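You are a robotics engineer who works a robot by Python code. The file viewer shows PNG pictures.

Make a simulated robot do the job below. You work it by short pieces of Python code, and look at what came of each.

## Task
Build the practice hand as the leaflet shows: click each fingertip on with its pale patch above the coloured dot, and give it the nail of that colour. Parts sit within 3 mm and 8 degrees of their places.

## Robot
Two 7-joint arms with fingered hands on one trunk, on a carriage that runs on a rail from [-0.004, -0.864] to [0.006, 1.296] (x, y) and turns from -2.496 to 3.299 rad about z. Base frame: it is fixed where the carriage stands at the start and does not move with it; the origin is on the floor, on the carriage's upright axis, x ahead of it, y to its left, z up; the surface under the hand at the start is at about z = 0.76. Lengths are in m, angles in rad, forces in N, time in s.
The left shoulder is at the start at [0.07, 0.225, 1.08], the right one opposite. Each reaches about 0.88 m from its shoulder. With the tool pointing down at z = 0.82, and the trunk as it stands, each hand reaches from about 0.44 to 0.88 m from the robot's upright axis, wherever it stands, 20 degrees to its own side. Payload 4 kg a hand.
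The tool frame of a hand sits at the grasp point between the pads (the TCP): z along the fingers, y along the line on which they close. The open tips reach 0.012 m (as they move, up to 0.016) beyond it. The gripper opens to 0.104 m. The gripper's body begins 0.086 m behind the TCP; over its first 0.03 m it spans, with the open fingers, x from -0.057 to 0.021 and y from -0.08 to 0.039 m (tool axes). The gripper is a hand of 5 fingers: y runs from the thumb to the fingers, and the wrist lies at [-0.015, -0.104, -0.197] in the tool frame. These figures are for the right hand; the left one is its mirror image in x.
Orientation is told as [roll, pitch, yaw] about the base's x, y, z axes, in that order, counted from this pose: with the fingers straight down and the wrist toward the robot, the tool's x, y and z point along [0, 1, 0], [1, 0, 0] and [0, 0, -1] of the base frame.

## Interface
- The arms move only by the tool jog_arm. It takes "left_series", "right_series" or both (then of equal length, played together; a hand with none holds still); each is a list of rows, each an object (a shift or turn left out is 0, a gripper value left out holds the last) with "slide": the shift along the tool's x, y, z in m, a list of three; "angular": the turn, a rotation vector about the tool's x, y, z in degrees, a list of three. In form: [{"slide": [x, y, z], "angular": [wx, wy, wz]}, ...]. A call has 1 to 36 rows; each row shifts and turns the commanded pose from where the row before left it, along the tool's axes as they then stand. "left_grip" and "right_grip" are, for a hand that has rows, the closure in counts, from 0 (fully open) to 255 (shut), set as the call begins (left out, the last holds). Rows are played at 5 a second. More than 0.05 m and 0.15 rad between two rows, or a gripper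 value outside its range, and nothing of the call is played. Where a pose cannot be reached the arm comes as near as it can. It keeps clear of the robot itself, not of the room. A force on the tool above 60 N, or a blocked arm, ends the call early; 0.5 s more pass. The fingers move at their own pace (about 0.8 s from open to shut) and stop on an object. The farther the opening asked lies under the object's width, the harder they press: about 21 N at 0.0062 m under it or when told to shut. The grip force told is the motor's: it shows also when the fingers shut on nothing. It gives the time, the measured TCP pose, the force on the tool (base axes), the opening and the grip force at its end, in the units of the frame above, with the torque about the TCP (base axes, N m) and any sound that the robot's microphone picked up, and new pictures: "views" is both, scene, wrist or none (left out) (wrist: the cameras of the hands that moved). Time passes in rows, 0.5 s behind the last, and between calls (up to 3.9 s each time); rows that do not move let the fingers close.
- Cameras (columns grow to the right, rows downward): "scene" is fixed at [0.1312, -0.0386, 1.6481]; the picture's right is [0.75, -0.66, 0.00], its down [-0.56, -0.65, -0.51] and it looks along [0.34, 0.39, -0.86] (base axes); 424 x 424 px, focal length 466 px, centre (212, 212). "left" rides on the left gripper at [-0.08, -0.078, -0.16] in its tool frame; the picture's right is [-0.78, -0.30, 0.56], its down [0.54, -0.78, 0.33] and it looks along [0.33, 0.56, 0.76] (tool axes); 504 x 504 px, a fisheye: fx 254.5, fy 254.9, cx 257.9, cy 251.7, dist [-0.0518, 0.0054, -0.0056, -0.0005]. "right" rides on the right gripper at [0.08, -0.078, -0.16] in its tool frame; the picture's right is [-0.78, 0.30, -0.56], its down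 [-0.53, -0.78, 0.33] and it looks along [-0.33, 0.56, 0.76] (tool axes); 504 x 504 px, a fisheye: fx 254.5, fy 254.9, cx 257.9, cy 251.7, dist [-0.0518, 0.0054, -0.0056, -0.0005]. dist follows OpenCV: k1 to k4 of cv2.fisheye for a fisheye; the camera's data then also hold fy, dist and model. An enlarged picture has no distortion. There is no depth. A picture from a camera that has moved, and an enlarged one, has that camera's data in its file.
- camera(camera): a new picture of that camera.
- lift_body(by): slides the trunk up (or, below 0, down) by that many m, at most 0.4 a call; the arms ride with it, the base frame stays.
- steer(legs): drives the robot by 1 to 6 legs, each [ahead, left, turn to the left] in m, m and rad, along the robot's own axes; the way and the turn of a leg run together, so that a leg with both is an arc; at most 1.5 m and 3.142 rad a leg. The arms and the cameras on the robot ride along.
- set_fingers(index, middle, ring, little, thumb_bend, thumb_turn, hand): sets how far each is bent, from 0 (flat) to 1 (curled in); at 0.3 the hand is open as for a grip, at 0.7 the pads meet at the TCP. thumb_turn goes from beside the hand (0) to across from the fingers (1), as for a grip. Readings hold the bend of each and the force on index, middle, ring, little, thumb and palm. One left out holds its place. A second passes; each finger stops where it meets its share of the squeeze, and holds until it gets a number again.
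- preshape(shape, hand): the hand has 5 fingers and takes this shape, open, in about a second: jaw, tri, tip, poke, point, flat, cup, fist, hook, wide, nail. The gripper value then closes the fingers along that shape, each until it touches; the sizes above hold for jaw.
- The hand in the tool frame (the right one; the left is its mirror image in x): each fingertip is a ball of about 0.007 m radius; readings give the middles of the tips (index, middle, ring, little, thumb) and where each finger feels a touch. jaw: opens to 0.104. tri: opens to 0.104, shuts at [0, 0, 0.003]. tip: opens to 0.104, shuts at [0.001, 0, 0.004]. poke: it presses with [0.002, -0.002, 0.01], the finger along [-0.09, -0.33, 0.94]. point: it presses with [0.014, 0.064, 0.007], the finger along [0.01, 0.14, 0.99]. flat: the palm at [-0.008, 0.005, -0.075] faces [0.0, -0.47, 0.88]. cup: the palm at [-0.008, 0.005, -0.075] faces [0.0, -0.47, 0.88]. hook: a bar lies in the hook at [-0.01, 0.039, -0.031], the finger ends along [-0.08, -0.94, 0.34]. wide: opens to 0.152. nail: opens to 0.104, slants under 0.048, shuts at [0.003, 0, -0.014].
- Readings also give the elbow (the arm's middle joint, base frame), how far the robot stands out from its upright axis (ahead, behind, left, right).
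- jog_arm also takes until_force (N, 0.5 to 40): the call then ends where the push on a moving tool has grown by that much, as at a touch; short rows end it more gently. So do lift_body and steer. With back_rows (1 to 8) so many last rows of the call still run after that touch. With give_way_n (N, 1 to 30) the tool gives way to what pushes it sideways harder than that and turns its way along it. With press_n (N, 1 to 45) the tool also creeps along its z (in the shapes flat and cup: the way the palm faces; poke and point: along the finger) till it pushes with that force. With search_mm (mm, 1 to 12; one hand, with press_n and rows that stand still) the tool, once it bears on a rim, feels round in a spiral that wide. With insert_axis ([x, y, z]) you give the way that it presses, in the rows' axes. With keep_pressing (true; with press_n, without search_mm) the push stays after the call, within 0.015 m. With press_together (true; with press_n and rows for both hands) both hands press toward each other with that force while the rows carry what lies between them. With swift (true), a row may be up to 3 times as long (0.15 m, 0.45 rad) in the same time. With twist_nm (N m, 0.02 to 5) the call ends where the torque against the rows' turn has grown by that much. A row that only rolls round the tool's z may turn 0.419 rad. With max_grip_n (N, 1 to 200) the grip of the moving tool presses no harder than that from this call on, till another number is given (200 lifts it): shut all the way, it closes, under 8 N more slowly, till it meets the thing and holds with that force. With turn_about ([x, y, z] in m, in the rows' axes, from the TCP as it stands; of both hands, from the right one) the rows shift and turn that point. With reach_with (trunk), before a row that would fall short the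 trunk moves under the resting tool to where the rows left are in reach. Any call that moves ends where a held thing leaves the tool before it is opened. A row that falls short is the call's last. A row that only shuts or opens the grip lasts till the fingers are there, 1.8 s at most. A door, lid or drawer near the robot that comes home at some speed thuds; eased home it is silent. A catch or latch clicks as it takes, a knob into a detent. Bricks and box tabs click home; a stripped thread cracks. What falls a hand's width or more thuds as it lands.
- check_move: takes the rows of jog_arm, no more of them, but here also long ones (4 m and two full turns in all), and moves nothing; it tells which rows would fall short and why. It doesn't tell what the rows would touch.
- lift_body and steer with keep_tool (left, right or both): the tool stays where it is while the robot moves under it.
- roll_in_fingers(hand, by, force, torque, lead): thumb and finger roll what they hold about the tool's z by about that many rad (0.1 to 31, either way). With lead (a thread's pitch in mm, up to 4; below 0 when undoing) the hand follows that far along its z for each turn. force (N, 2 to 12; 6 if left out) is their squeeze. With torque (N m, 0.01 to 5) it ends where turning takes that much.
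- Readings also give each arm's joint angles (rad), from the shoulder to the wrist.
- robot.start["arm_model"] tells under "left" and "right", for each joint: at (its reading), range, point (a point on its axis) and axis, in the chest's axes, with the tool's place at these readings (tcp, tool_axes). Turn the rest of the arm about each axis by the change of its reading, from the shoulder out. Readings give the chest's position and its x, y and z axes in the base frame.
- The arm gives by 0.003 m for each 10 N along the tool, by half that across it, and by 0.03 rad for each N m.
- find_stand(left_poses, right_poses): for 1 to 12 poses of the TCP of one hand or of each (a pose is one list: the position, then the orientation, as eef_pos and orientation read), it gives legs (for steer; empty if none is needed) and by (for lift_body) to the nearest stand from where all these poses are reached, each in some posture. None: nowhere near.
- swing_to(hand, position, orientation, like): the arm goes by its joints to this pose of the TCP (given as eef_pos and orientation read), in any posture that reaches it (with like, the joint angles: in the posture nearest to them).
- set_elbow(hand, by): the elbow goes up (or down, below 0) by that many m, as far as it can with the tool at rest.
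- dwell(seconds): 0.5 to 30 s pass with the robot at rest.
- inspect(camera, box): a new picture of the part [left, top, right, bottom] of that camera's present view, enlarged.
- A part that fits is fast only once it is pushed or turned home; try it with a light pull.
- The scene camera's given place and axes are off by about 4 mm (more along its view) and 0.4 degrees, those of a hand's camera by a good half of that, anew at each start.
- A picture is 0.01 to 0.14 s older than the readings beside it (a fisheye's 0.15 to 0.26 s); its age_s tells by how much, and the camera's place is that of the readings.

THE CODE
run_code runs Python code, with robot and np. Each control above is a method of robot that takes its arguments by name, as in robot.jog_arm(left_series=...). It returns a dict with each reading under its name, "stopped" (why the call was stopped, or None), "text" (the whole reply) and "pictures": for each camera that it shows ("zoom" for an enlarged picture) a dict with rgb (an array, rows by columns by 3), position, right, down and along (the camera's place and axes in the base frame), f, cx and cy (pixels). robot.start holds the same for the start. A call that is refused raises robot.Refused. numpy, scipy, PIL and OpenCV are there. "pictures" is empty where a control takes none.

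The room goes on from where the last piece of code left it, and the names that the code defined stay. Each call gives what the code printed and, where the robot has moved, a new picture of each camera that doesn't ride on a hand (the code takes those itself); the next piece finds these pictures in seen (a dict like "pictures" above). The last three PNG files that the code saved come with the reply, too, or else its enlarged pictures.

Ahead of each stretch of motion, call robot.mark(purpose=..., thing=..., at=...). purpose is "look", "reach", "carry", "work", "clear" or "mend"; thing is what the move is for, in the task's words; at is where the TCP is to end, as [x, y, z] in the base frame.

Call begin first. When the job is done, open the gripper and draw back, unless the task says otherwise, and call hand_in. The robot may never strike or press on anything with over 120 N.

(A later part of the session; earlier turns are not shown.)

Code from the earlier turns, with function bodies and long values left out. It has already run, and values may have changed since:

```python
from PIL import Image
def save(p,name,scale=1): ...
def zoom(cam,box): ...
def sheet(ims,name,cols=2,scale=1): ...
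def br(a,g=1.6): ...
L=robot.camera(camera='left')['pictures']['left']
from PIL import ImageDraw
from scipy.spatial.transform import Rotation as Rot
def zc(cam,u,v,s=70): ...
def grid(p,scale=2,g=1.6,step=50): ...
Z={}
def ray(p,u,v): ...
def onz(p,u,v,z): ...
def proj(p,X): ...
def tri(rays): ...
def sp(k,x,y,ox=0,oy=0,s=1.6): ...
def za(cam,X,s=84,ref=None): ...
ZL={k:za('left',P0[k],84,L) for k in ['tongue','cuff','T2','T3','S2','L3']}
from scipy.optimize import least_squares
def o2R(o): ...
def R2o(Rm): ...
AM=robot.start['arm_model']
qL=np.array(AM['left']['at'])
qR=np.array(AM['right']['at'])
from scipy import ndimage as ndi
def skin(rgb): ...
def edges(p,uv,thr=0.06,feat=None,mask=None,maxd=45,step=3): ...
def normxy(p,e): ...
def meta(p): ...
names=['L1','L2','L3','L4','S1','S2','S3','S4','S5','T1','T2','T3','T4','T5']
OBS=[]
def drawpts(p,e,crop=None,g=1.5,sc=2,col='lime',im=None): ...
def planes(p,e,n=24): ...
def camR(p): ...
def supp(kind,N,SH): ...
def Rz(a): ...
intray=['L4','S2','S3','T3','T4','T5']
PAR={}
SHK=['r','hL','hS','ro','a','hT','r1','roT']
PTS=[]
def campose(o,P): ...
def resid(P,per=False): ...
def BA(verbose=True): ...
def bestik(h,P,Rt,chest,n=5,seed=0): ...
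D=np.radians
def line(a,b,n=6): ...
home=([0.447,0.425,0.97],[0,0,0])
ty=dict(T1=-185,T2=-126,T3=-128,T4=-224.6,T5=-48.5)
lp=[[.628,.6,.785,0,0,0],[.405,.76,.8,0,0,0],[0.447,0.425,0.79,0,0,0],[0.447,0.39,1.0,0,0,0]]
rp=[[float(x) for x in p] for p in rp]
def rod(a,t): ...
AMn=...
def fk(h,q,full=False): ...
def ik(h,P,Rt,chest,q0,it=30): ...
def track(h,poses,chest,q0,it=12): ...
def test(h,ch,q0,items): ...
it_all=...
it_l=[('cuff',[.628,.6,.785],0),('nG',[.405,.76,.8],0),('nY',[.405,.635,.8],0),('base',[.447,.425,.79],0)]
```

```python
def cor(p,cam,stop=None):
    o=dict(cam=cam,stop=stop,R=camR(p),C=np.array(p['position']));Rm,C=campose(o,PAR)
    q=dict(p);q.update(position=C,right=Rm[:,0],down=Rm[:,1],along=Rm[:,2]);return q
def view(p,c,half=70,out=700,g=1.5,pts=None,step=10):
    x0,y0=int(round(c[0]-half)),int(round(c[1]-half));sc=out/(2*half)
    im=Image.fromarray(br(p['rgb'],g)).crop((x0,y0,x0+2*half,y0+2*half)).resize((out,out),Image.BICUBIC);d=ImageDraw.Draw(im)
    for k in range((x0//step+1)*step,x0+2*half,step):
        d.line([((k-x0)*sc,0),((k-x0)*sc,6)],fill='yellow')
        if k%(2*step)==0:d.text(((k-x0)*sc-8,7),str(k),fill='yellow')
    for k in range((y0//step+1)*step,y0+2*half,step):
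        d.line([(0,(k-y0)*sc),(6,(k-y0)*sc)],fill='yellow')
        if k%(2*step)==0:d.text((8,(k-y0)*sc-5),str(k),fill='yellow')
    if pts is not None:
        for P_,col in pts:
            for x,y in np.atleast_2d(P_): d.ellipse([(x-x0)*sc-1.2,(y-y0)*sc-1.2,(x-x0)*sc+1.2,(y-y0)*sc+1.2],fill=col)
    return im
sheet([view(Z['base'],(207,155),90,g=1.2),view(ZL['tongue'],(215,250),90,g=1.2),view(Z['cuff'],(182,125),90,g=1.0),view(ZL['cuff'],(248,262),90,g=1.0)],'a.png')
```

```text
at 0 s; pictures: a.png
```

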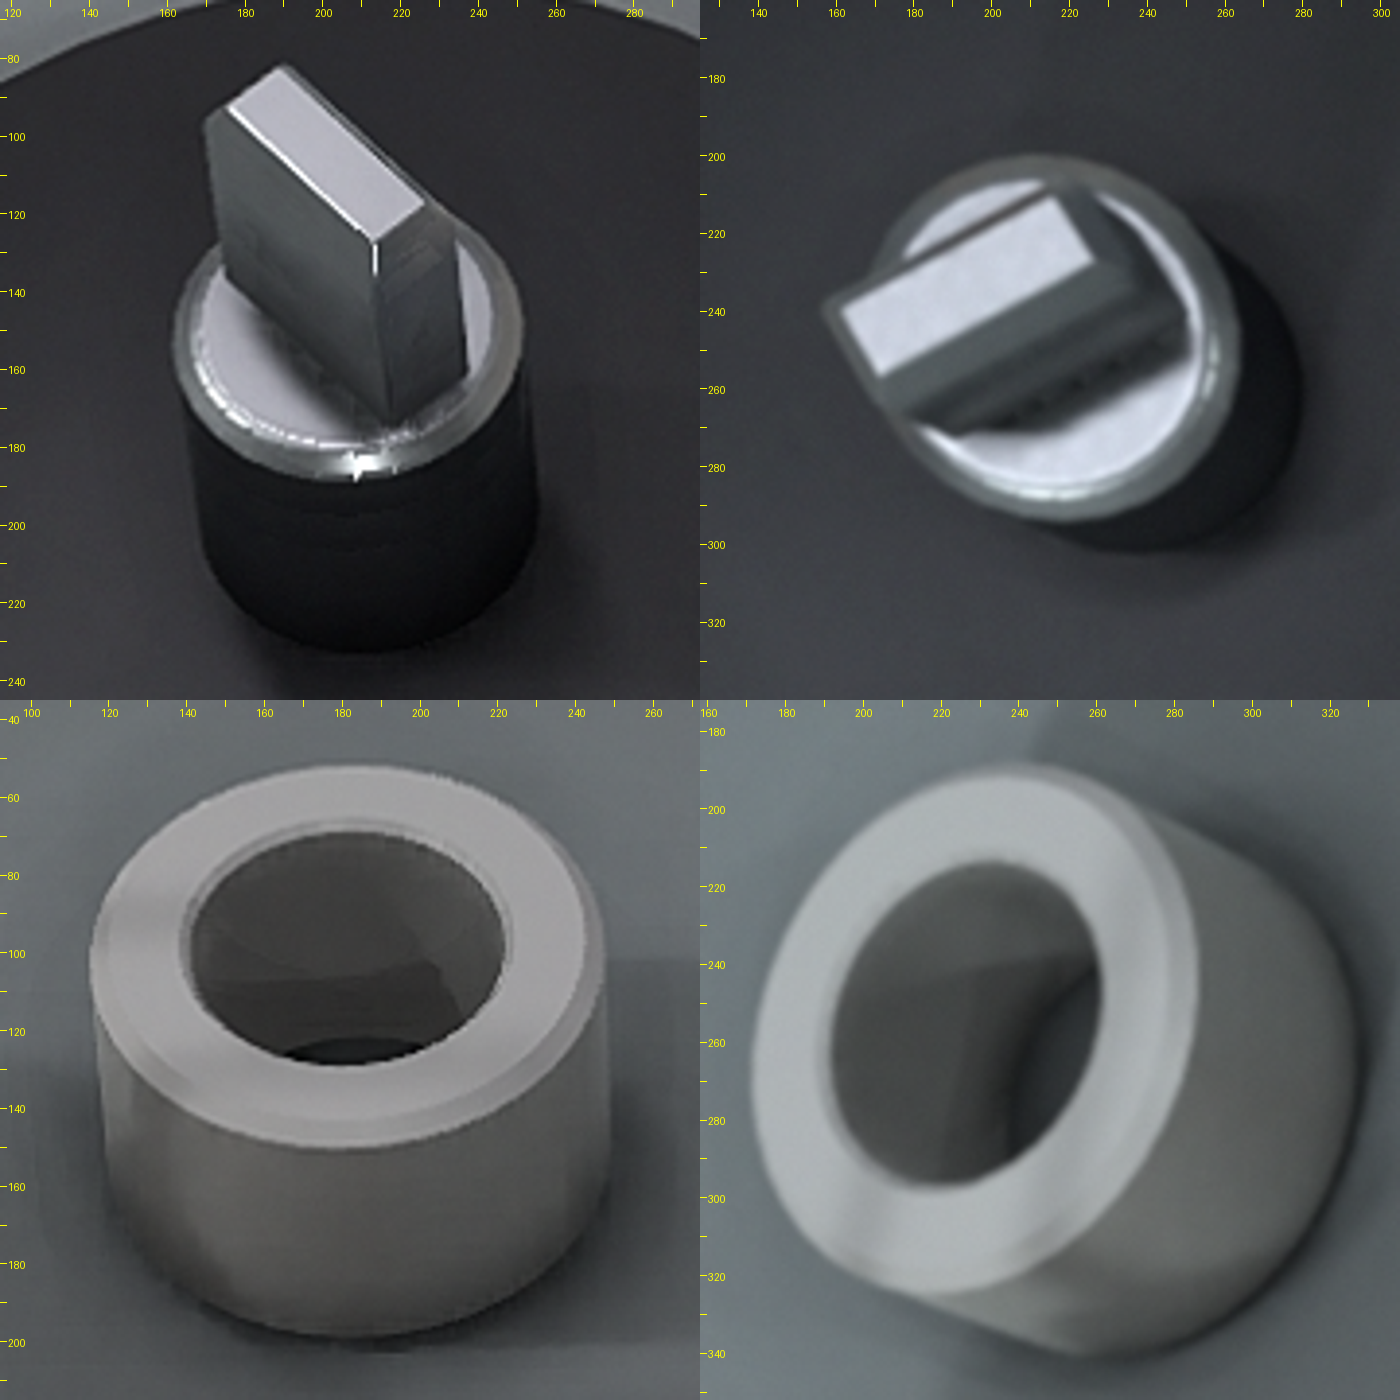

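```python
def addpt(name,cam,stop,p,u,v,sig=0.0003):
    d=np.array([(u-p['cx'])/p['f'],(v-p['cy'])/p['f'],1.]);d/=np.linalg.norm(d)
    PTS[:]=[o for o in PTS if not(o['name']==name and o['cam']==cam and o['stop']==stop)]
    PTS.append(dict(cam=cam,stop=stop,name=name,d=d,R=camR(p),C=np.array(p['position']),sig=sig))
    os_=[o for o in PTS if o['name']==name]
    if len(os_)>=2:
        rays=[]
        for o in os_: Rm,C=campose(o,PAR);rays.append((C,Rm@o['d']))
        PAR[name]=tri(rays)[0]
def dv(c,half,X,Y,out=700): return (round(c[0]-half)+X*2*half/out,round(c[1]-half)+Y*2*half/out)
for n,a,b in(('tg++',(283,66),(142,312)),('tg+-',(424,203),(354,197)),('tg--',(375,238),(392,260)),('tg-+',(229,104),(179,376))):
    addpt(n,'scene',0,Z['base'],*dv((207,155),90,*a));addpt(n,'left',0,ZL['tongue'],*dv((215,250),90,*b))
addpt('cuffc','scene',0,Z['cuff'],*dv((182,125),90,348,248));addpt('cuffc','left',0,ZL['cuff'],*dv((248,262),90,267,324))
sd=BA(False)
for k in PAR:
    if k not in names: print(k,PAR[k],sd[k])
print(resid(PAR,True)[-10:])
pb=cor(Z['base'],'scene');pc=cor(Z['cuff'],'scene')
zc_=PAR['cuffc'][2]
print('cuff in',np.linalg.norm(onz(pc,*dv((182,125),90,190,248),zc_)-onz(pc,*dv((182,125),90,506,248),zc_)),'out',np.linalg.norm(onz(pc,*dv((182,125),90,90,262),zc_)-onz(pc,*dv((182,125),90,607,255),zc_)))
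a=tri([ray(pb,*dv((207,155),90,348,335)),ray(cor(ZL['tongue'],'left',0),*dv((215,250),90,352,336))]);print('post top',a)
print('post d',np.linalg.norm(onz(pb,*dv((207,155),90,172,340),a[0][2])-onz(pb,*dv((207,155),90,525,328),a[0][2])))
robot.mark(purpose='reach',thing='cuff',at=[float(x) for x in PAR['cuffc']-[0,0,0.012]])
r=robot.preshape(shape='tri',hand='left');print(r['text'])
```

```text
z [0.7648 0.0042] [0.0049 0.0003]
shape [0.0088 0.0353 0.0208 0.0026 0.0087 0.0262 0.004  0.0021] [0.0001 0.0021 0.0022 0.0014 0.0001 0.0021 0.0004 0.0016]
scene [ 0.0005  0.0006  0.01    0.0087 -0.0068  0.0073] [0.0024 0.0024 0.0062 0.0019 0.0021 0.0026]
left [ 0.0007 -0.0019 -0.0027  0.      0.0007 -0.0002] [0.0019 0.0021 0.0024 0.0023 0.0023 0.0024]
right [-0.0025 -0.0003 -0.0007  0.0036 -0.0033  0.0044] [0.0024 0.0018 0.0024 0.0033 0.0035 0.003 ]
('st', 'left', 0) [ 0.     -0.0001  0.0001 -0.      0.     -0.    ] [0.0005 0.0005 0.0005 0.001  0.001  0.001 ]
('st', 'right', 0) [-0.      0.0001 -0.      0.0003 -0.0001 -0.    ] [0.0005 0.0005 0.0005 0.001  0.001  0.001 ]
tg++ [0.4504 0.4354 0.8427] [0.0022 0.0026 0.0043]
tg+- [0.4506 0.4154 0.8431] [0.0022 0.0025 0.0043]
tg-- [0.4448 0.4153 0.8433] [0.0022 0.0025 0.0043]
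tg-+ [0.4443 0.4352 0.8429] [0.0022 0.0026 0.0043]
cuffc [0.6288 0.6014 0.7961] [0.0037 0.0043 0.0052]
[('scene', 0, 'tg++', 0.23), ('left', 0, 'tg++', 0.24), ('scene', 0, 'tg+-', 0.11), ('left', 0, 'tg+-', 0.11), ('scene', 0, 'tg--', 0.0), ('left', 0, 'tg--', 0.0), ('scene', 0, 'tg-+', 0.12), ('left', 0, 'tg-+', 0.12), ('scene', 0, 'cuffc', 0.08), ('left', 0, 'cuffc', 0.08)]
cuff in 0.03282676015514136 out 0.05365212823916288
post top (array([0.4473, 0.4249, 0.8148]), [4.753976927219768e-05, 4.753976927241044e-05])
post d 0.031906641597423874
time: 0.9
left_eef_pos: [0.4319, 0.4522, 1.0713]
left_orientation: [0.001, -0.001, 0.001]
left_contact_force: [-0.1, 0.7, -0.1]
left_wrist_torque: [0.02, -0.02, 0.02]
left_gripper_width: 0.1019
left_gripper_force: 0.1
left_shape: tri
left_bend: [0.31, 0.3, 0.92, 0.92, 0.3, 0.97]
left_finger forces: [0.0, 0.0, 0.0, 0.0, 0.1, 0.1]
left_fingertips: [[-0.0075, 0.0576, 0.0034], [0.0092, 0.0592, 0.004], [0.0242, -0.0079, -0.0509], [0.035, -0.0086, -0.0554], [-0.0002, -0.0588, 0.0017]]
left_joint angles: [0.22, 1.525, 0.44, 1.965, 1.538, -1.6, 0.375]
left_elbow: [0.0889, 0.564, 1.0766]
right_eef_pos: [0.6084, 0.0411, 1.0258]
right_orientation: [-0.001, -0.001, 0.0]
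right_contact_force: [-0.3, -0.4, -0.4]
right_wrist_torque: [0.0, 0.01, 0.0]
right_gripper_width: 0.1036
right_gripper_force: 0.0
right_shape: jaw
right_bend: [0.3, 0.3, 0.3, 0.3, 0.3, 0.97]
right_finger forces: [0.0, 0.0, 0.0, 0.0, 0.1, 0.0]
right_fingertips: [[0.0059, 0.0583, 0.0026], [-0.0113, 0.0592, 0.0041], [-0.0285, 0.0586, -0.0003], [-0.043, 0.0571, -0.0197], [0.0003, -0.0589, 0.0019]]
right_joint angles: [1.698, 0.173, -1.311, 1.449, -2.098, 1.651, -1.955]
right_elbow: [0.4033, -0.2623, 1.1297]
trunk travel left (down, up): [-0.575, 0.365]
robot x, y, heading: [-0.0026, -0.0055, 0.007]
stands out: [0.684, 0.228, 1.517, 1.084]
chest position: [0.0001, 0.0001, 1.0795]
chest axes: [[1.0, 0.0, 0.0], [0.0, 1.0, 0.0], [0.0, 0.0, 1.0]]
at 1 s; pictures: scene
```

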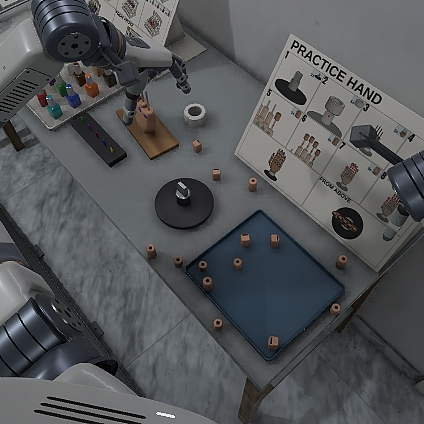

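```python
from scipy.spatial.transform import Slerp
LOG=[r];ST={'stop':0}
def last(): return LOG[-1]
def pose(h='left',r=None):
    r=r or last();return np.array(r[h+'_eef_pos']),o2R(r[h+'_orientation'])
def brief(r,h='left'):
    print('t',r['time'],'stop',r['stopped'],'pos',r[h+'_eef_pos'],'ori',r[h+'_orientation'],'F',r[h+'_contact_force'],'T',r[h+'_wrist_torque'],'w',r[h+'_gripper_width'],r[h+'_gripper_force'])
    print('  ff',r[h+'_finger forces'],'bend',r[h+'_bend'],'q',r[h+'_joint angles'],'chest',r['chest position'])
    print('  tips',r[h+'_fingertips'])
    for k in r:
        if k not in robot.start and k!='arm_model': print('  ',k,r[k])
    for l in r['text'].split('\n'):
        if l.split(':')[0] not in r: print('  >>',l)
def rec(r,h='left',quiet=False):
    LOG.append(r);ST['stop']+=1
    if not quiet: brief(r,h)
    return r
def rows_from(poses,P,Rm):
    rows=[]
    for P2,R2 in poses:
        rows.append(dict(slide=[float(x) for x in Rm.T@(P2-P)],angular=[float(x) for x in np.degrees(Rot.from_matrix(Rm.T@R2).as_rotvec())]));P,Rm=P2,R2
    return rows
def path(P,Rm,wps,vmax=0.04,wmax=0.12,blend=0.03,ease=2.0):
    # wps: list of (pos, R); rounded corners, eased start and end
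    Ps=[np.array(P,float)]+[np.array(w[0],float) for w in wps];Rs=Rot.from_matrix([Rm]+[w[1] for w in wps])
    seg=[max(np.linalg.norm(Ps[i+1]-Ps[i])/vmax,(Rs[i].inv()*Rs[i+1]).magnitude()/wmax,1e-3) for i in range(len(wps))]
    T=np.r_[0,np.cumsum(seg)];sl=Slerp(T,Rs);Ps=np.array(Ps)
    tt=np.linspace(0,T[-1],600);X=np.stack([np.interp(tt,T,Ps[:,j]) for j in range(3)],1)
    if len(wps)>1 and blend>0:
        w=int(blend/vmax/T[-1]*600/2)
        w=min(w,250)
        if w>0:
            Xp=np.r_[2*X[0]-X[w:0:-1],X,2*X[-1]-X[-2:-w-2:-1]];X=np.stack([np.convolve(Xp[:,j],np.ones(2*w+1)/(2*w+1),'valid') for j in range(3)],1)
    n=int(np.ceil(T[-1]+ease*min(1,T[-1]/2)));n=max(n,1)
    k=np.arange(n)+.5;v=np.minimum(1,np.minimum(k,n-k)/max(ease,1e-3));s=np.cumsum(v)/v.sum()*T[-1];s[-1]=T[-1]
    return [(np.array([np.interp(x,tt,X[:,j]) for j in range(3)]),sl(min(x,T[-1])).as_matrix()) for x in s]
def Y(d,roll=0,pitch=0): return o2R(np.radians([roll,pitch,d]))
def plan(wps,h='left',start=None,**k):
    P,Rm=start or pose(h);ps=path(P,Rm,wps,**k);return rows_from(ps,P,Rm),ps
def chk(wps,h='left',**k):
    rows,ps=plan(wps,h,**k);t=robot.check_move(**{h+'_series':rows})['text'];print(len(rows),t);return rows
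def go(wps,h='left',grip=None,vmax=0.04,wmax=0.12,blend=0.03,ease=2.0,start=None,quiet=False,**kw):
    rows,ps=plan(wps,h,start=start,vmax=vmax,wmax=wmax,blend=blend,ease=ease)
    a={h+'_series':rows}
    if grip is not None: a[h+'_grip']=int(grip)
    r=rec(robot.jog_arm(**a,**kw),h,quiet);P,Rm=pose(h)
    if not quiet: print('  err mm',np.round((P-wps[-1][0])*1e3,2),'deg',np.round(np.degrees(Rot.from_matrix(Rm@wps[-1][1].T).as_rotvec()),2))
    return r
def mark(p,t,at): robot.mark(purpose=p,thing=t,at=[round(float(x),4) for x in at])
cf=PAR['cuffc'].copy()
chk([([cf[0],cf[1],0.87],Y(55)),([cf[0],cf[1],0.785],Y(55))])
ch=np.array([0,0,1.08])
for t in track('left',line((pose()[0],[0,0,0]),([cf[0],cf[1],0.785],[0,0,D(55)])),ch,qL): print(round(t[0],4),round(t[1],2),t[2],fk('left',t[2],True)[2][[3,5]].ravel()+np.r_[ch,ch])
```

```text
13 every row is in reach
left fingertips at the last pose, as now bent (base frame): [[0.669, 0.643, 0.781], [0.655, 0.654, 0.78], [0.604, 0.608, 0.834], [0.594, 0.613, 0.839], [0.595, 0.552, 0.782]]
0.0 0.4 [ 0.2977  1.5191  0.3704  1.9623  1.5342 -1.6096  0.3726] [0.0908 0.5649 1.0756 0.3275 0.4671 1.2685]
0.0 0.53 [ 0.264   1.4988  0.2078  1.9257  1.3406 -1.4786  0.5084] [0.0942 0.5644 1.0655 0.366  0.4768 1.2112]
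0.0 0.61 [ 0.6038  1.4379 -0.2891  1.8319  1.1406 -1.3978  0.6645] [0.1145 0.5612 1.0492 0.4082 0.4866 1.154 ]
0.0 0.61 [ 0.6862  1.2864 -0.4397  1.6765  0.9156 -1.3927  0.7822] [0.1496 0.5489 1.0114 0.4543 0.4974 1.0967]
0.0 0.64 [ 0.7569  1.124  -0.5395  1.4504  0.7183 -1.366   0.8804] [0.1897 0.5272 0.9783 0.5039 0.5098 1.0394]
0.0 0.7 [ 0.8434  0.9312 -0.5825  1.125   0.5268 -1.3025  0.9477] [0.2392 0.4912 0.9517 0.5567 0.5244 0.9822]
at 1 s; pictures: scene
```

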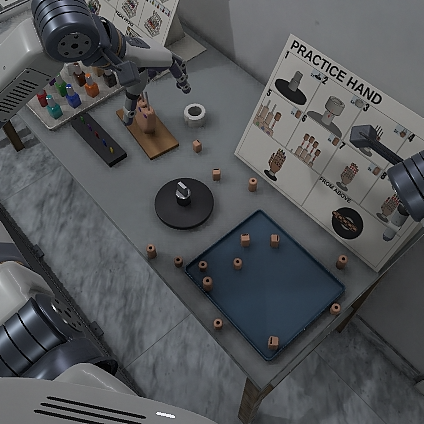

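```python
r=go([([cf[0],cf[1],0.86],Y(55))],grip=50)
def shot(cam='left'): return robot.camera(camera=cam)['pictures'][cam]
L1p=shot();sheet([br(L1p['rgb'],1.6)],'a.png',1,2)
```

```text
t 3.6 stop None pos [0.629, 0.5993, 0.8574] ori [0.004, -0.001, 0.955] F [0.3, 0.1, -0.5] T [0.0, 0.0, -0.03] w 0.0864 0.0
  ff [0.1, 0.0, 0.1, 0.1, 0.1, 0.0] bend [0.38, 0.37, 0.95, 0.96, 0.36, 0.98] q [-1.012, 2.243, 0.429, 1.175, 1.51, -0.82, 1.29] chest [-0.0, 0.0002, 1.0795]
  tips [[-0.0082, 0.049, 0.0036], [0.0092, 0.0502, 0.0039], [0.0252, -0.0076, -0.0544], [0.0372, -0.0086, -0.0616], [0.0, -0.0503, 0.0026]]
   left joints allow a turn about the tool's z of [1.047, -0.698]
  err mm [ 0.2  -2.11 -2.6 ] deg [ 0.18  0.15 -0.28]
at 4 s; pictures: scene, a.png
```

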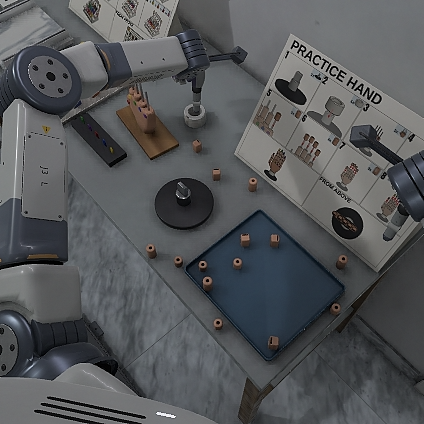

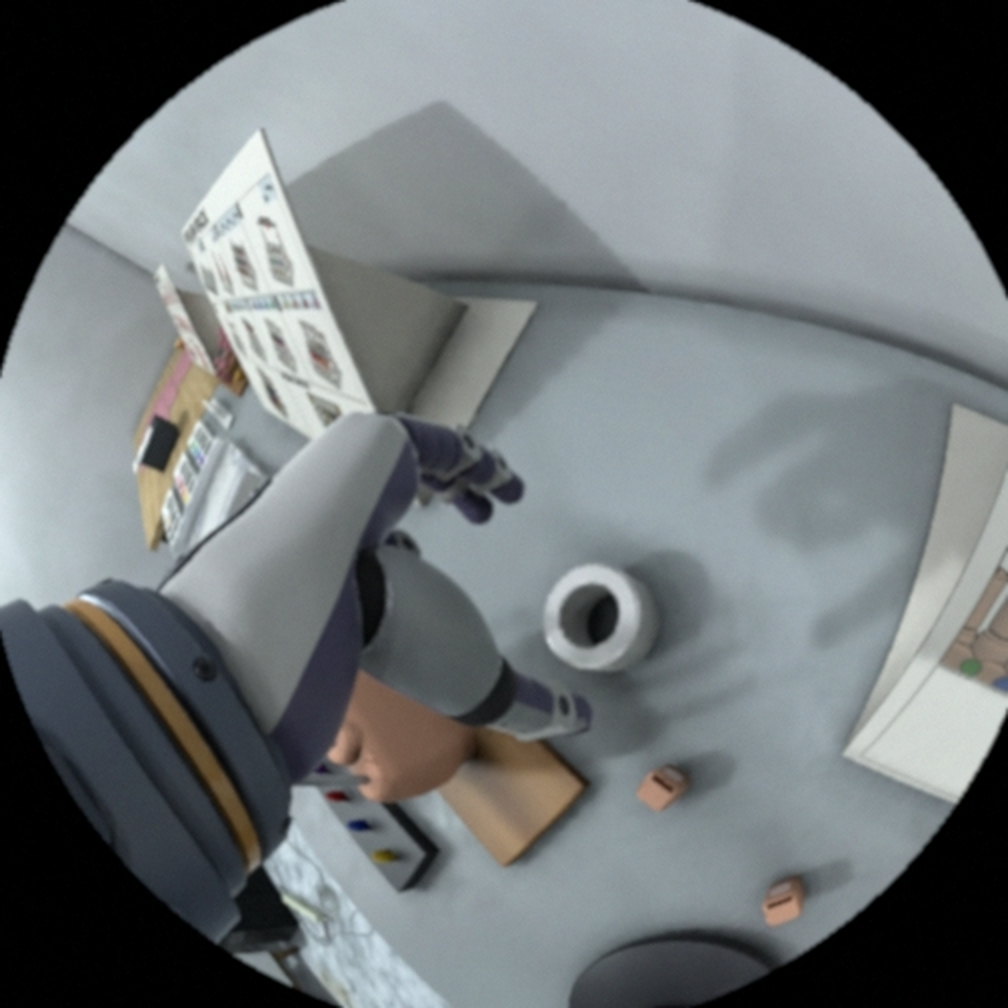

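```python
def zat(cam,X,ref=None,s=None,cors=True):
    ref=ref or shot(cam);u,v=proj(cor(ref,cam,ST['stop']),X)
    if s is None: s=70 if cam=='scene' else 84
    return zc(cam,u,v,s)
def partX(k):
    SH=dict(zip(SHK,PAR['shape']));return np.r_[PAR[k][:2],PAR['z'][0]+(PAR['z'][1] if k in intray else 0)+SH['h'+k[0]]/2]
def addparts(ks,cam='left',ref=None,out='b.png',s=None):
    ref=ref or shot(cam);ims=[]
    for k in ks:
        X=partX(k);p=zat(cam,X,ref,s);e=edges(p,proj(cor(p,cam,ST['stop']),X),maxd=30)
        if e is None or len(e)<15: print('none',k);continue
        o=dict(cam=cam,stop=ST['stop'],name=k,p=p,e=e,N=planes(p,e),R=camR(p),C=np.array(p['position']));OBS.append(o)
        im=drawpts(p,e,200);ImageDraw.Draw(im).text((3,3),cam+k,fill='yellow');ims.append(im)
    if ims and out: sheet(ims,out,4)
    return ims
addparts(['T1','T2'],ref=L1p)
Z['palm1']=zc('scene',141,112,70);Z['cuff1']=zat('left',cf,L1p);Z['palmL1']=zc('left',195,372,100)
sheet([view(Z['palm1'],(212,212),212,900,step=20),view(Z['palmL1'],(252,252),252,900,step=20)],'a.png')
sheet([view(Z['cuff1'],(252,252),252,900,step=20)],'c.png',1)
```

```text
at 4 s; pictures: b.png, a.png, c.png
```

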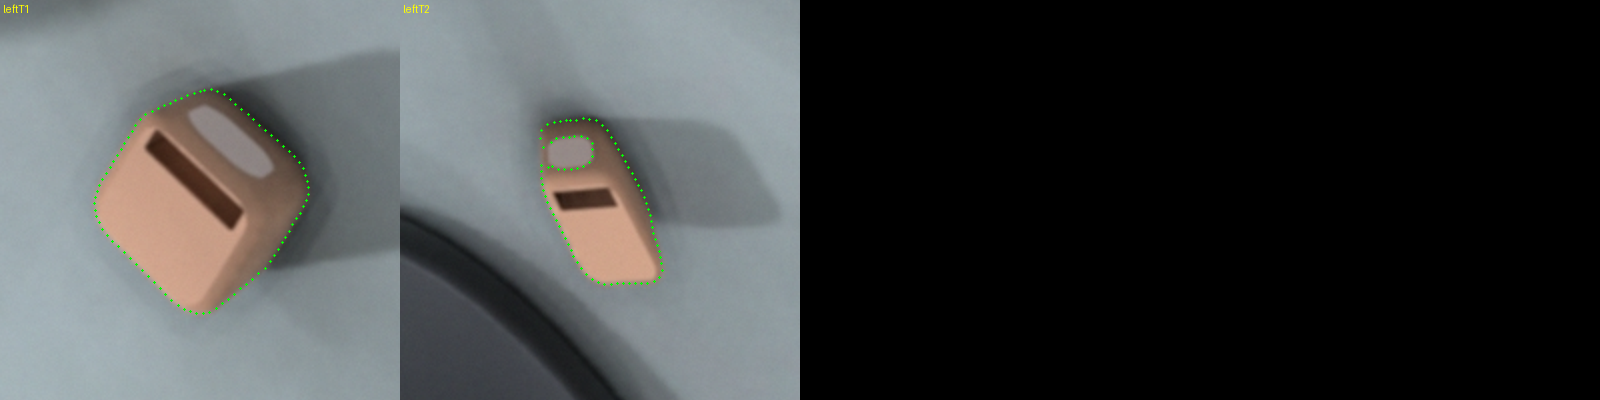

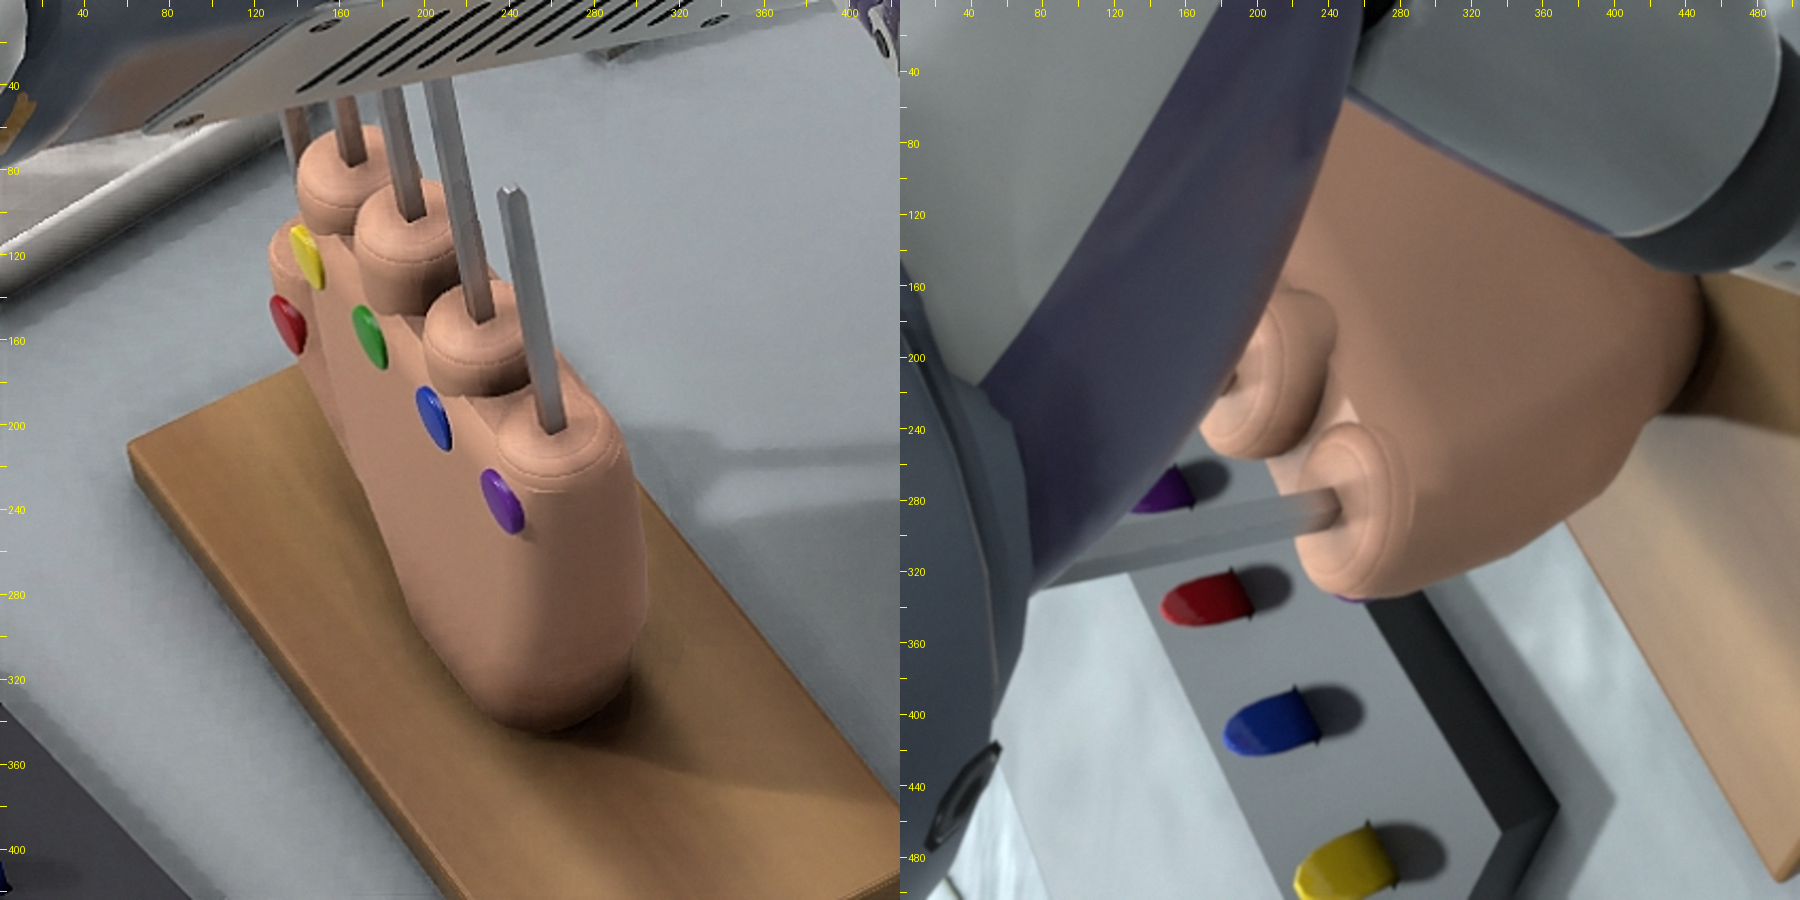

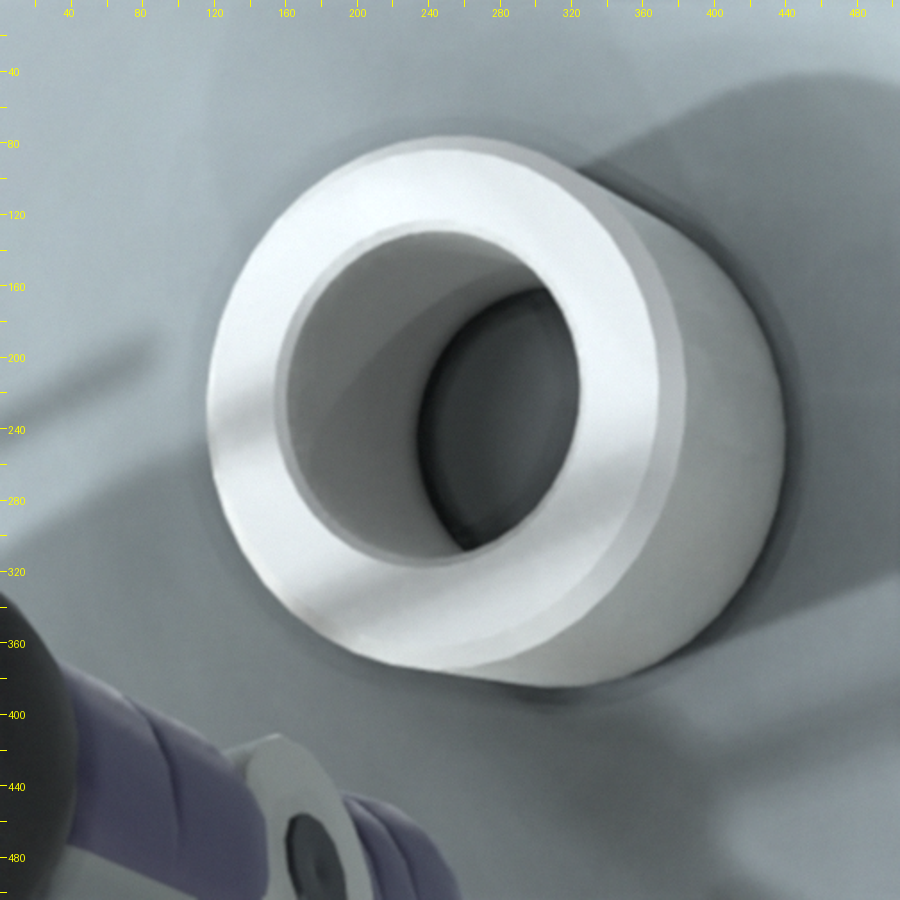

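```python
def gray(p): return ndi.gaussian_filter(p['rgb'].astype(float).mean(2),0.7)
def circ_edges(p,c,rad,pol,w=6,n=72,axis=None,feat=None,a0=0,a1=360):
    # p corrected camera; returns continuous pixel coords of edge near projected circle; pol=+1: brighter outside
    f=gray(p) if feat is None else feat
    A=np.eye(3) if axis is None else axis
    th=np.radians(np.linspace(a0,a1,n,endpoint=False));U=np.c_[np.cos(th),np.sin(th),0*th]@A.T
    q=proj(p,c+rad*U);q2=proj(p,c+rad*1.01*U);out=[];s=np.arange(-w,w+.01,.25)
    for a,b in zip(q,q2):
        nn=(b-a)/np.linalg.norm(b-a)
        if a.min()<w+1 or a.max()>f.shape[0]-w-1: continue
        pr=ndi.map_coordinates(f,[a[1]-.5+s*nn[1],a[0]-.5+s*nn[0]],order=1);g=pol*np.gradient(ndi.gaussian_filter1d(pr,2))
        if g.max()<0.4: continue
        i=g.argmax();g=np.clip(g-.6*g.max(),0,None)*(abs(s-s[i])<2.5);out.append(a+nn*(g*s).sum()/g.sum())
    return np.array(out)
def circ_fit(p,c,rad,pol,w=8,**k):
    c=np.array(c,float)
    for ww in(w,max(3,w/2),3):
        e=circ_edges(p,c,rad,pol,ww,**k);X=np.array([onz(p,u,v,c[2]) for u,v in e])
        s=least_squares(lambda x:(np.linalg.norm(X[:,:2]-x[:2],axis=1)-x[2])*1e3,[c[0],c[1],rad],loss='cauchy',f_scale=0.15,x_scale=1e-3)
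        c[:2]=s.x[:2];rad=s.x[2]
    return c,rad,e,np.median(abs(s.fun))
for key,cam,st,uv in(('cuff1','left',1,(434*504/900,395*504/900)),):
    p=cor(Z[key],cam,st);c,rad,e,m=circ_fit(p,onz(p,*uv,cf[2]),0.0164,+1);print(c,rad,m);addpt('cuffc',cam,st,Z[key],*proj(p,c),sig=0.0002)
for P_,cam,st in((Z['cuff'],'scene',0),(ZL['cuff'],'left',0)):
    p=cor(P_,cam,st);c,rad,e,m=circ_fit(p,cf,0.0164,+1);print(c,rad,m);addpt('cuffc',cam,st,P_,*proj(p,c),sig=0.0002)
addpt('seatP0','scene',0,Z['palm1'],552*424/900,427*424/900,.0005);addpt('seatP0','left',1,Z['palmL1'],430*504/900,508*504/900,.0005)
sd=BA(False)
def show(ks=None,nlast=12):
    for k in (ks or [k for k in PAR if k not in names and not isinstance(k,tuple)]): print(k,PAR[k],sd.get(k))
    print([x for x in resid(PAR,True) if x[1]==ST['stop'] or x[3]>0.6])
show()
ps=cor(Z['palm1'],'scene');x0=PAR['seatP0'][0]
def onx(p,u,v,x):
    o,d=ray(p,u,v);return o+d*(x-o[0])/d[0]
for n,(u,v) in dict(little=(552,427),ring=(482,316),mid=(414,215),idx=(356,159),littletop=(510,187)).items(): print(n,onx(ps,u*424/900,v*424/900,x0))
print('board',[onz(ps,u*424/900,v*424/900,0.775) for u,v in((128,443),(460,900))])
```

```text
[0.6313 0.6021 0.7961] 0.016300949214492422 0.01758939711093803
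[0.6288 0.6015 0.7961] 0.016441277562266685 0.04790544743919593
[0.629  0.6016 0.7961] 0.016422142245573788 0.02811566285820452
z [0.7611 0.0042] [0.0024 0.0003]
shape [0.0088 0.0358 0.0212 0.0028 0.0088 0.0267 0.004  0.0023] [0.0001 0.002  0.0021 0.0014 0.0001 0.0021 0.0003 0.0015]
scene [ 0.0006  0.0015  0.0057  0.0085 -0.0071  0.0073] [0.0022 0.002  0.003  0.0016 0.0017 0.0022]
left [-0.0002 -0.0013 -0.0025 -0.0005  0.0016 -0.0002] [0.0014 0.0012 0.0018 0.0019 0.0019 0.0021]
right [-0.0018 -0.0002  0.0001  0.0039 -0.0028  0.0042] [0.002  0.0016 0.0019 0.0033 0.0031 0.0025]
tg++ [0.4507 0.4368 0.8397] [0.001  0.0012 0.0024]
tg+- [0.4508 0.4167 0.8401] [0.0011 0.0012 0.0023]
tg-- [0.445  0.4165 0.8403] [0.001  0.0012 0.0023]
tg-+ [0.4445 0.4366 0.8399] [0.001  0.0012 0.0024]
cuffc [0.6301 0.6038 0.7933] [0.0011 0.001  0.0022]
seatP0 [0.5139 0.6238 0.8626] [0.001  0.0011 0.0022]
[('right', 0, 'S5', 0.85), ('left', 1, 'T1', 0.08), ('left', 1, 'T2', 0.12), ('left', 1, 'cuffc', 0.07), ('left', 1, 'seatP0', 0.17)]
little [0.5139 0.6236 0.8625]
ring [0.5139 0.641  0.8766]
mid [0.5139 0.6582 0.8881]
idx [0.5139 0.675  0.8892]
littletop [0.5139 0.6235 0.9197]
board [array([0.4921, 0.7501, 0.775 ]), array([0.4716, 0.6144, 0.775 ])]
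at 4 s; pictures: none, as the robot has not moved
```

```python
cf=PAR['cuffc'].copy()
r=go([([cf[0],cf[1],0.786],Y(55))],vmax=0.025)
def grip(g,h='left',n=1,quiet=False,**kw):
    return rec(robot.jog_arm(**{h+'_series':[{}]*n,h+'_grip':int(g)},**kw),h,quiet)
Z['cuff2']=zat('left',cf,s=130);sheet([view(Z['cuff2'],(252,252),252,900,step=20)],'a.png',1)
p=cor(Z['cuff2'],'left',ST['stop']);c,rad,e,m=circ_fit(p,cf,0.0164,+1,w=12);print(c,rad,m)
```

```text
t 5.0 stop None pos [0.6296, 0.605, 0.7867] ori [-0.006, 0.002, 0.964] F [0.3, -0.3, 0.1] T [0.01, -0.02, 0.0] w 0.0864 0.0
  ff [0.1, 0.1, 0.0, 0.1, 0.1, 0.0] bend [0.38, 0.37, 0.95, 0.96, 0.36, 0.98] q [-1.157, 2.323, 0.307, 1.108, 1.583, -0.627, 1.384] chest [0.0004, -0.0009, 1.079]
  tips [[-0.0082, 0.049, 0.0036], [0.0092, 0.0502, 0.0039], [0.0252, -0.0076, -0.0544], [0.0372, -0.0086, -0.0616], [0.0, -0.0503, 0.0026]]
   left joints allow a turn about the tool's z of [0.349, -0.175]
  err mm [-0.47  1.19  0.7 ] deg [-0.29 -0.22  0.23]
[0.6306 0.601  0.7933] 0.016353069964427216 0.05123388516911111
at 5 s; pictures: scene, a.png
```

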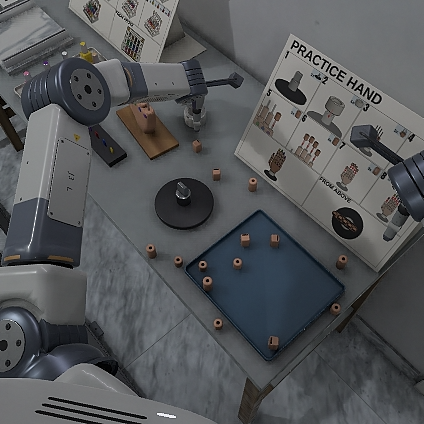

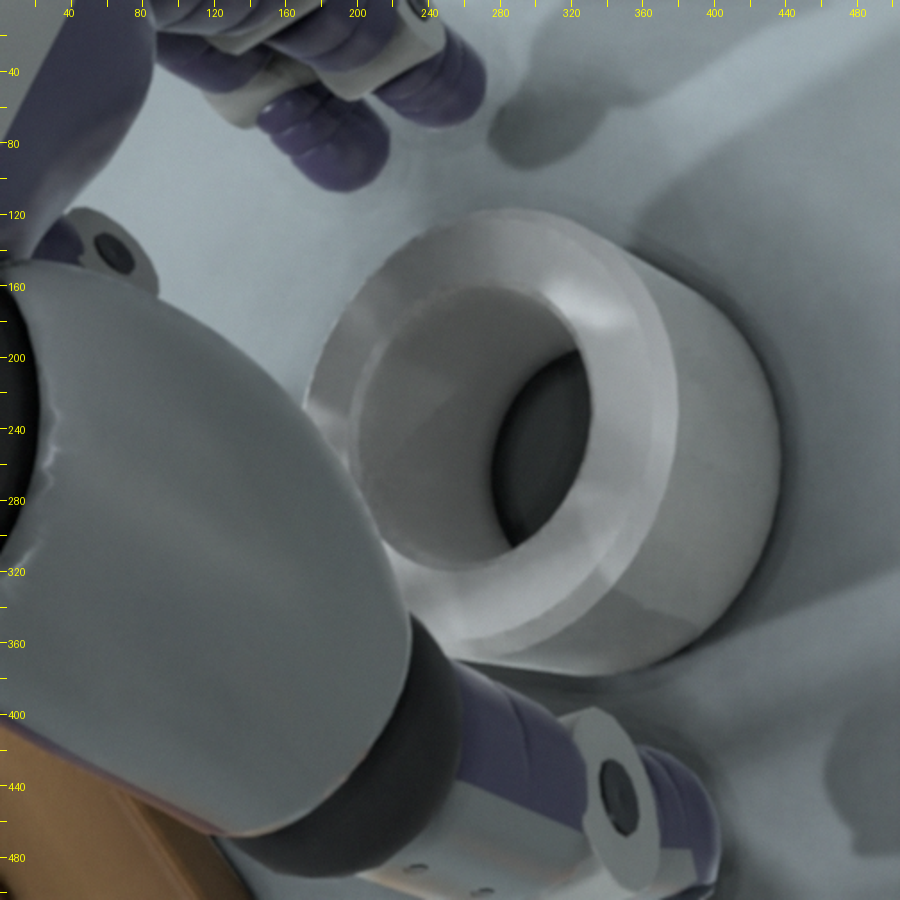

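```python
def fkr(r,h='left'):
    P,Rm=fk(h,r[h+'_joint angles']);return P+np.array([0,0,r['chest position'][2]]),Rm
for r in LOG:
    P,Rm=fkr(r);P2,R2=pose('left',r);print(P,R2o(Rm),'meas-fk',np.round((P2-P)*1e3,2),np.round(Rot.from_matrix(R2@Rm.T).as_rotvec()*1e3,1),r['robot x, y, heading'],r['chest axes'])
print(meta(Z['cuff2']))
P2,R2=pose();print(R2.T@(Z['cuff2']['position']-P2),R2.T@camR(Z['cuff2']))
P2,R2=pose('left',LOG[1]);print(R2.T@(Z['cuff1']['position']-P2),R2.T@camR(Z['cuff1']))
P2,R2=pose('left',LOG[0]);print(R2.T@(L['position']-P2),R2.T@camR(L))
```

```text
[0.432  0.4516 1.0697] [-0.0004  0.0005  0.0003] meas-fk [-0.09  0.57  1.59] [ 1.4 -1.5  0.7] [-0.0026, -0.0055, 0.007] [[1.0, 0.0, 0.0], [0.0, 1.0, 0.0], [0.0, 0.0, 1.0]]
[0.6295 0.5993 0.8573] [0.0026 0.0002 0.9556] meas-fk [-0.55  0.04  0.13] [ 1.8  0.4 -0.6] [-0.0026, -0.0055, 0.007] [[1.0, 0.0, 0.0002], [0.0, 1.0, -0.0001], [-0.0002, 0.0001, 1.0]]
[0.6298 0.6057 0.7861] [-0.0055  0.0015  0.9647] meas-fk [-0.21 -0.68  0.55] [-0.7 -0.2 -0.7] [-0.0026, -0.0055, 0.007] [[1.0, 0.0, 0.0001], [0.0, 1.0, 0.0002], [-0.0001, -0.0002, 1.0]]
{'position': array([0.6511, 0.4946, 0.9467]), 'right': array([ 0.4699, -0.689 , -0.5519]), 'down': array([-0.8815, -0.3331, -0.3347]), 'along': array([ 0.0467,  0.6437, -0.7638]), 'f': 886.3, 'cx': 255.6, 'cy': 69.6, 'age_s': 0.164}
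[-0.0816 -0.0788 -0.1594] [[-0.7755  0.5362  0.3333]
 [-0.2969 -0.7756  0.557 ]
 [ 0.5571  0.333   0.7607]]
[-0.0806 -0.0778 -0.1611] [[-0.777   0.5335  0.3341]
 [-0.2959 -0.7781  0.5542]
 [ 0.5556  0.3317  0.7624]]
[-0.0794 -0.0782 -0.1597] [[-0.7768  0.5352  0.3318]
 [-0.2979 -0.7765  0.5552]
 [ 0.5548  0.3325  0.7627]]
at 5 s; pictures: none, as the robot has not moved
```

```python
a=robot.camera(camera='left');print(a.keys(),a['text']);print(meta(a['pictures']['left']))
a=robot.check_move(left_series=[{}]);print(a.keys(),a['text'])
z2=zat('left',cf,s=130);p=cor(z2,'left',ST['stop']);c,rad,e,m=circ_fit(p,cf,0.0164,+1,w=12);print(c,rad,m)
```

```text
dict_keys(['stopped', 'text', 'taken', 'pictures']) taken
{'position': array([0.6511, 0.4946, 0.9467]), 'right': array([ 0.4699, -0.689 , -0.5519]), 'down': array([-0.8815, -0.3331, -0.3347]), 'along': array([ 0.0467,  0.6437, -0.7638]), 'f': 254.5, 'cx': 257.9, 'cy': 251.7, 'fy': 254.9, 'dist': array([-0.0518,  0.0054, -0.0056, -0.0005]), 'model': 'fisheye', 'age_s': 0.164}
dict_keys(['stopped', 'text', 'every row is in reach', 'left fingertips at the last pose, as now bent (base frame)', 'pictures']) every row is in reach
left fingertips at the last pose, as now bent (base frame): [[0.665, 0.64, 0.783], [0.652, 0.651, 0.783], [0.606, 0.613, 0.842], [0.595, 0.618, 0.848], [0.602, 0.563, 0.784]]
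[0.6306 0.601  0.7933] 0.01635630414168966 0.06005825583474053
at 5 s; pictures: scene, 089_zoom.png
```

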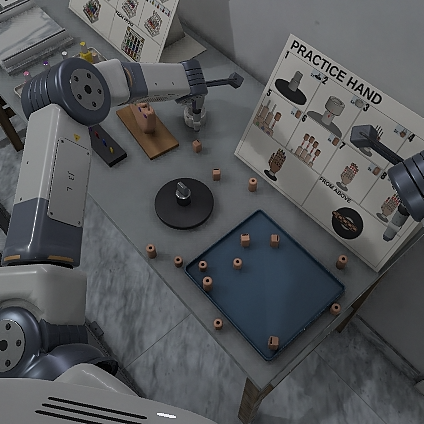

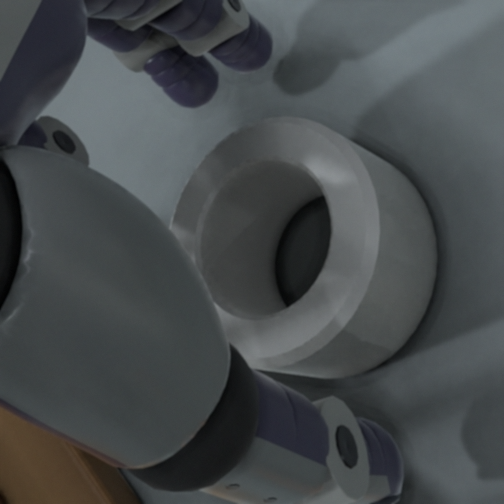

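```python
r=rec(robot.dwell(seconds=0.5))
z2=zat('left',cf,s=130);print(meta(z2));p=cor(z2,'left',ST['stop']);c,rad,e,m=circ_fit(p,cf,0.0164,+1,w=12);print(c,rad,m)
for r_,p_ in((LOG[0],L),(LOG[1],Z['cuff1']),(LOG[3],z2)):
    P2,R2=fkr(r_);print(R2.T@(p_['position']-P2),(R2.T@camR(p_)).ravel())
im=view(z2,(252,252),252,900,step=20,pts=[(e,'lime')]);im.save('a.png')
```

```text
t 5.5 stop None pos [0.6294, 0.6051, 0.7865] ori [-0.007, 0.0, 0.963] F [-0.3, 0.6, 0.5] T [-0.02, 0.0, -0.02] w 0.0864 0.1
  ff [0.0, 0.0, 0.1, 0.0, 0.1, 0.1] bend [0.38, 0.37, 0.95, 0.96, 0.36, 0.98] q [-1.155, 2.323, 0.307, 1.11, 1.581, -0.627, 1.384] chest [0.0005, -0.0008, 1.0789]
  tips [[-0.0082, 0.049, 0.0036], [0.0092, 0.0502, 0.0039], [0.0252, -0.0076, -0.0544], [0.0372, -0.0086, -0.0616], [0.0, -0.0503, 0.0026]]
   left_mean force [-0.09, 0.44, -0.31]
   right_mean force [0.35, -0.21, 0.68]
{'position': array([0.651 , 0.4946, 0.9464]), 'right': array([ 0.4691, -0.6889, -0.5526]), 'down': array([-0.8819, -0.3327, -0.334 ]), 'along': array([ 0.0462,  0.644 , -0.7636]), 'f': 886.3, 'cx': 255.6, 'cy': 69.6, 'age_s': 0.177}
[0.6302 0.6021 0.7933] 0.01641925527890587 0.04740131699720873
[-0.0791 -0.0785 -0.161 ] [-0.7762  0.5351  0.3333 -0.2965 -0.7764  0.5561  0.5564  0.3328  0.7614]
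[-0.0803 -0.0783 -0.161 ] [-0.7761  0.5344  0.3349 -0.2957 -0.7774  0.5552  0.557   0.3319  0.7613]
[-0.0812 -0.0789 -0.1592] [-0.7756  0.5354  0.3343 -0.2967 -0.7768  0.5555  0.5571  0.3317  0.7613]
at 6 s; pictures: scene, a.png
```

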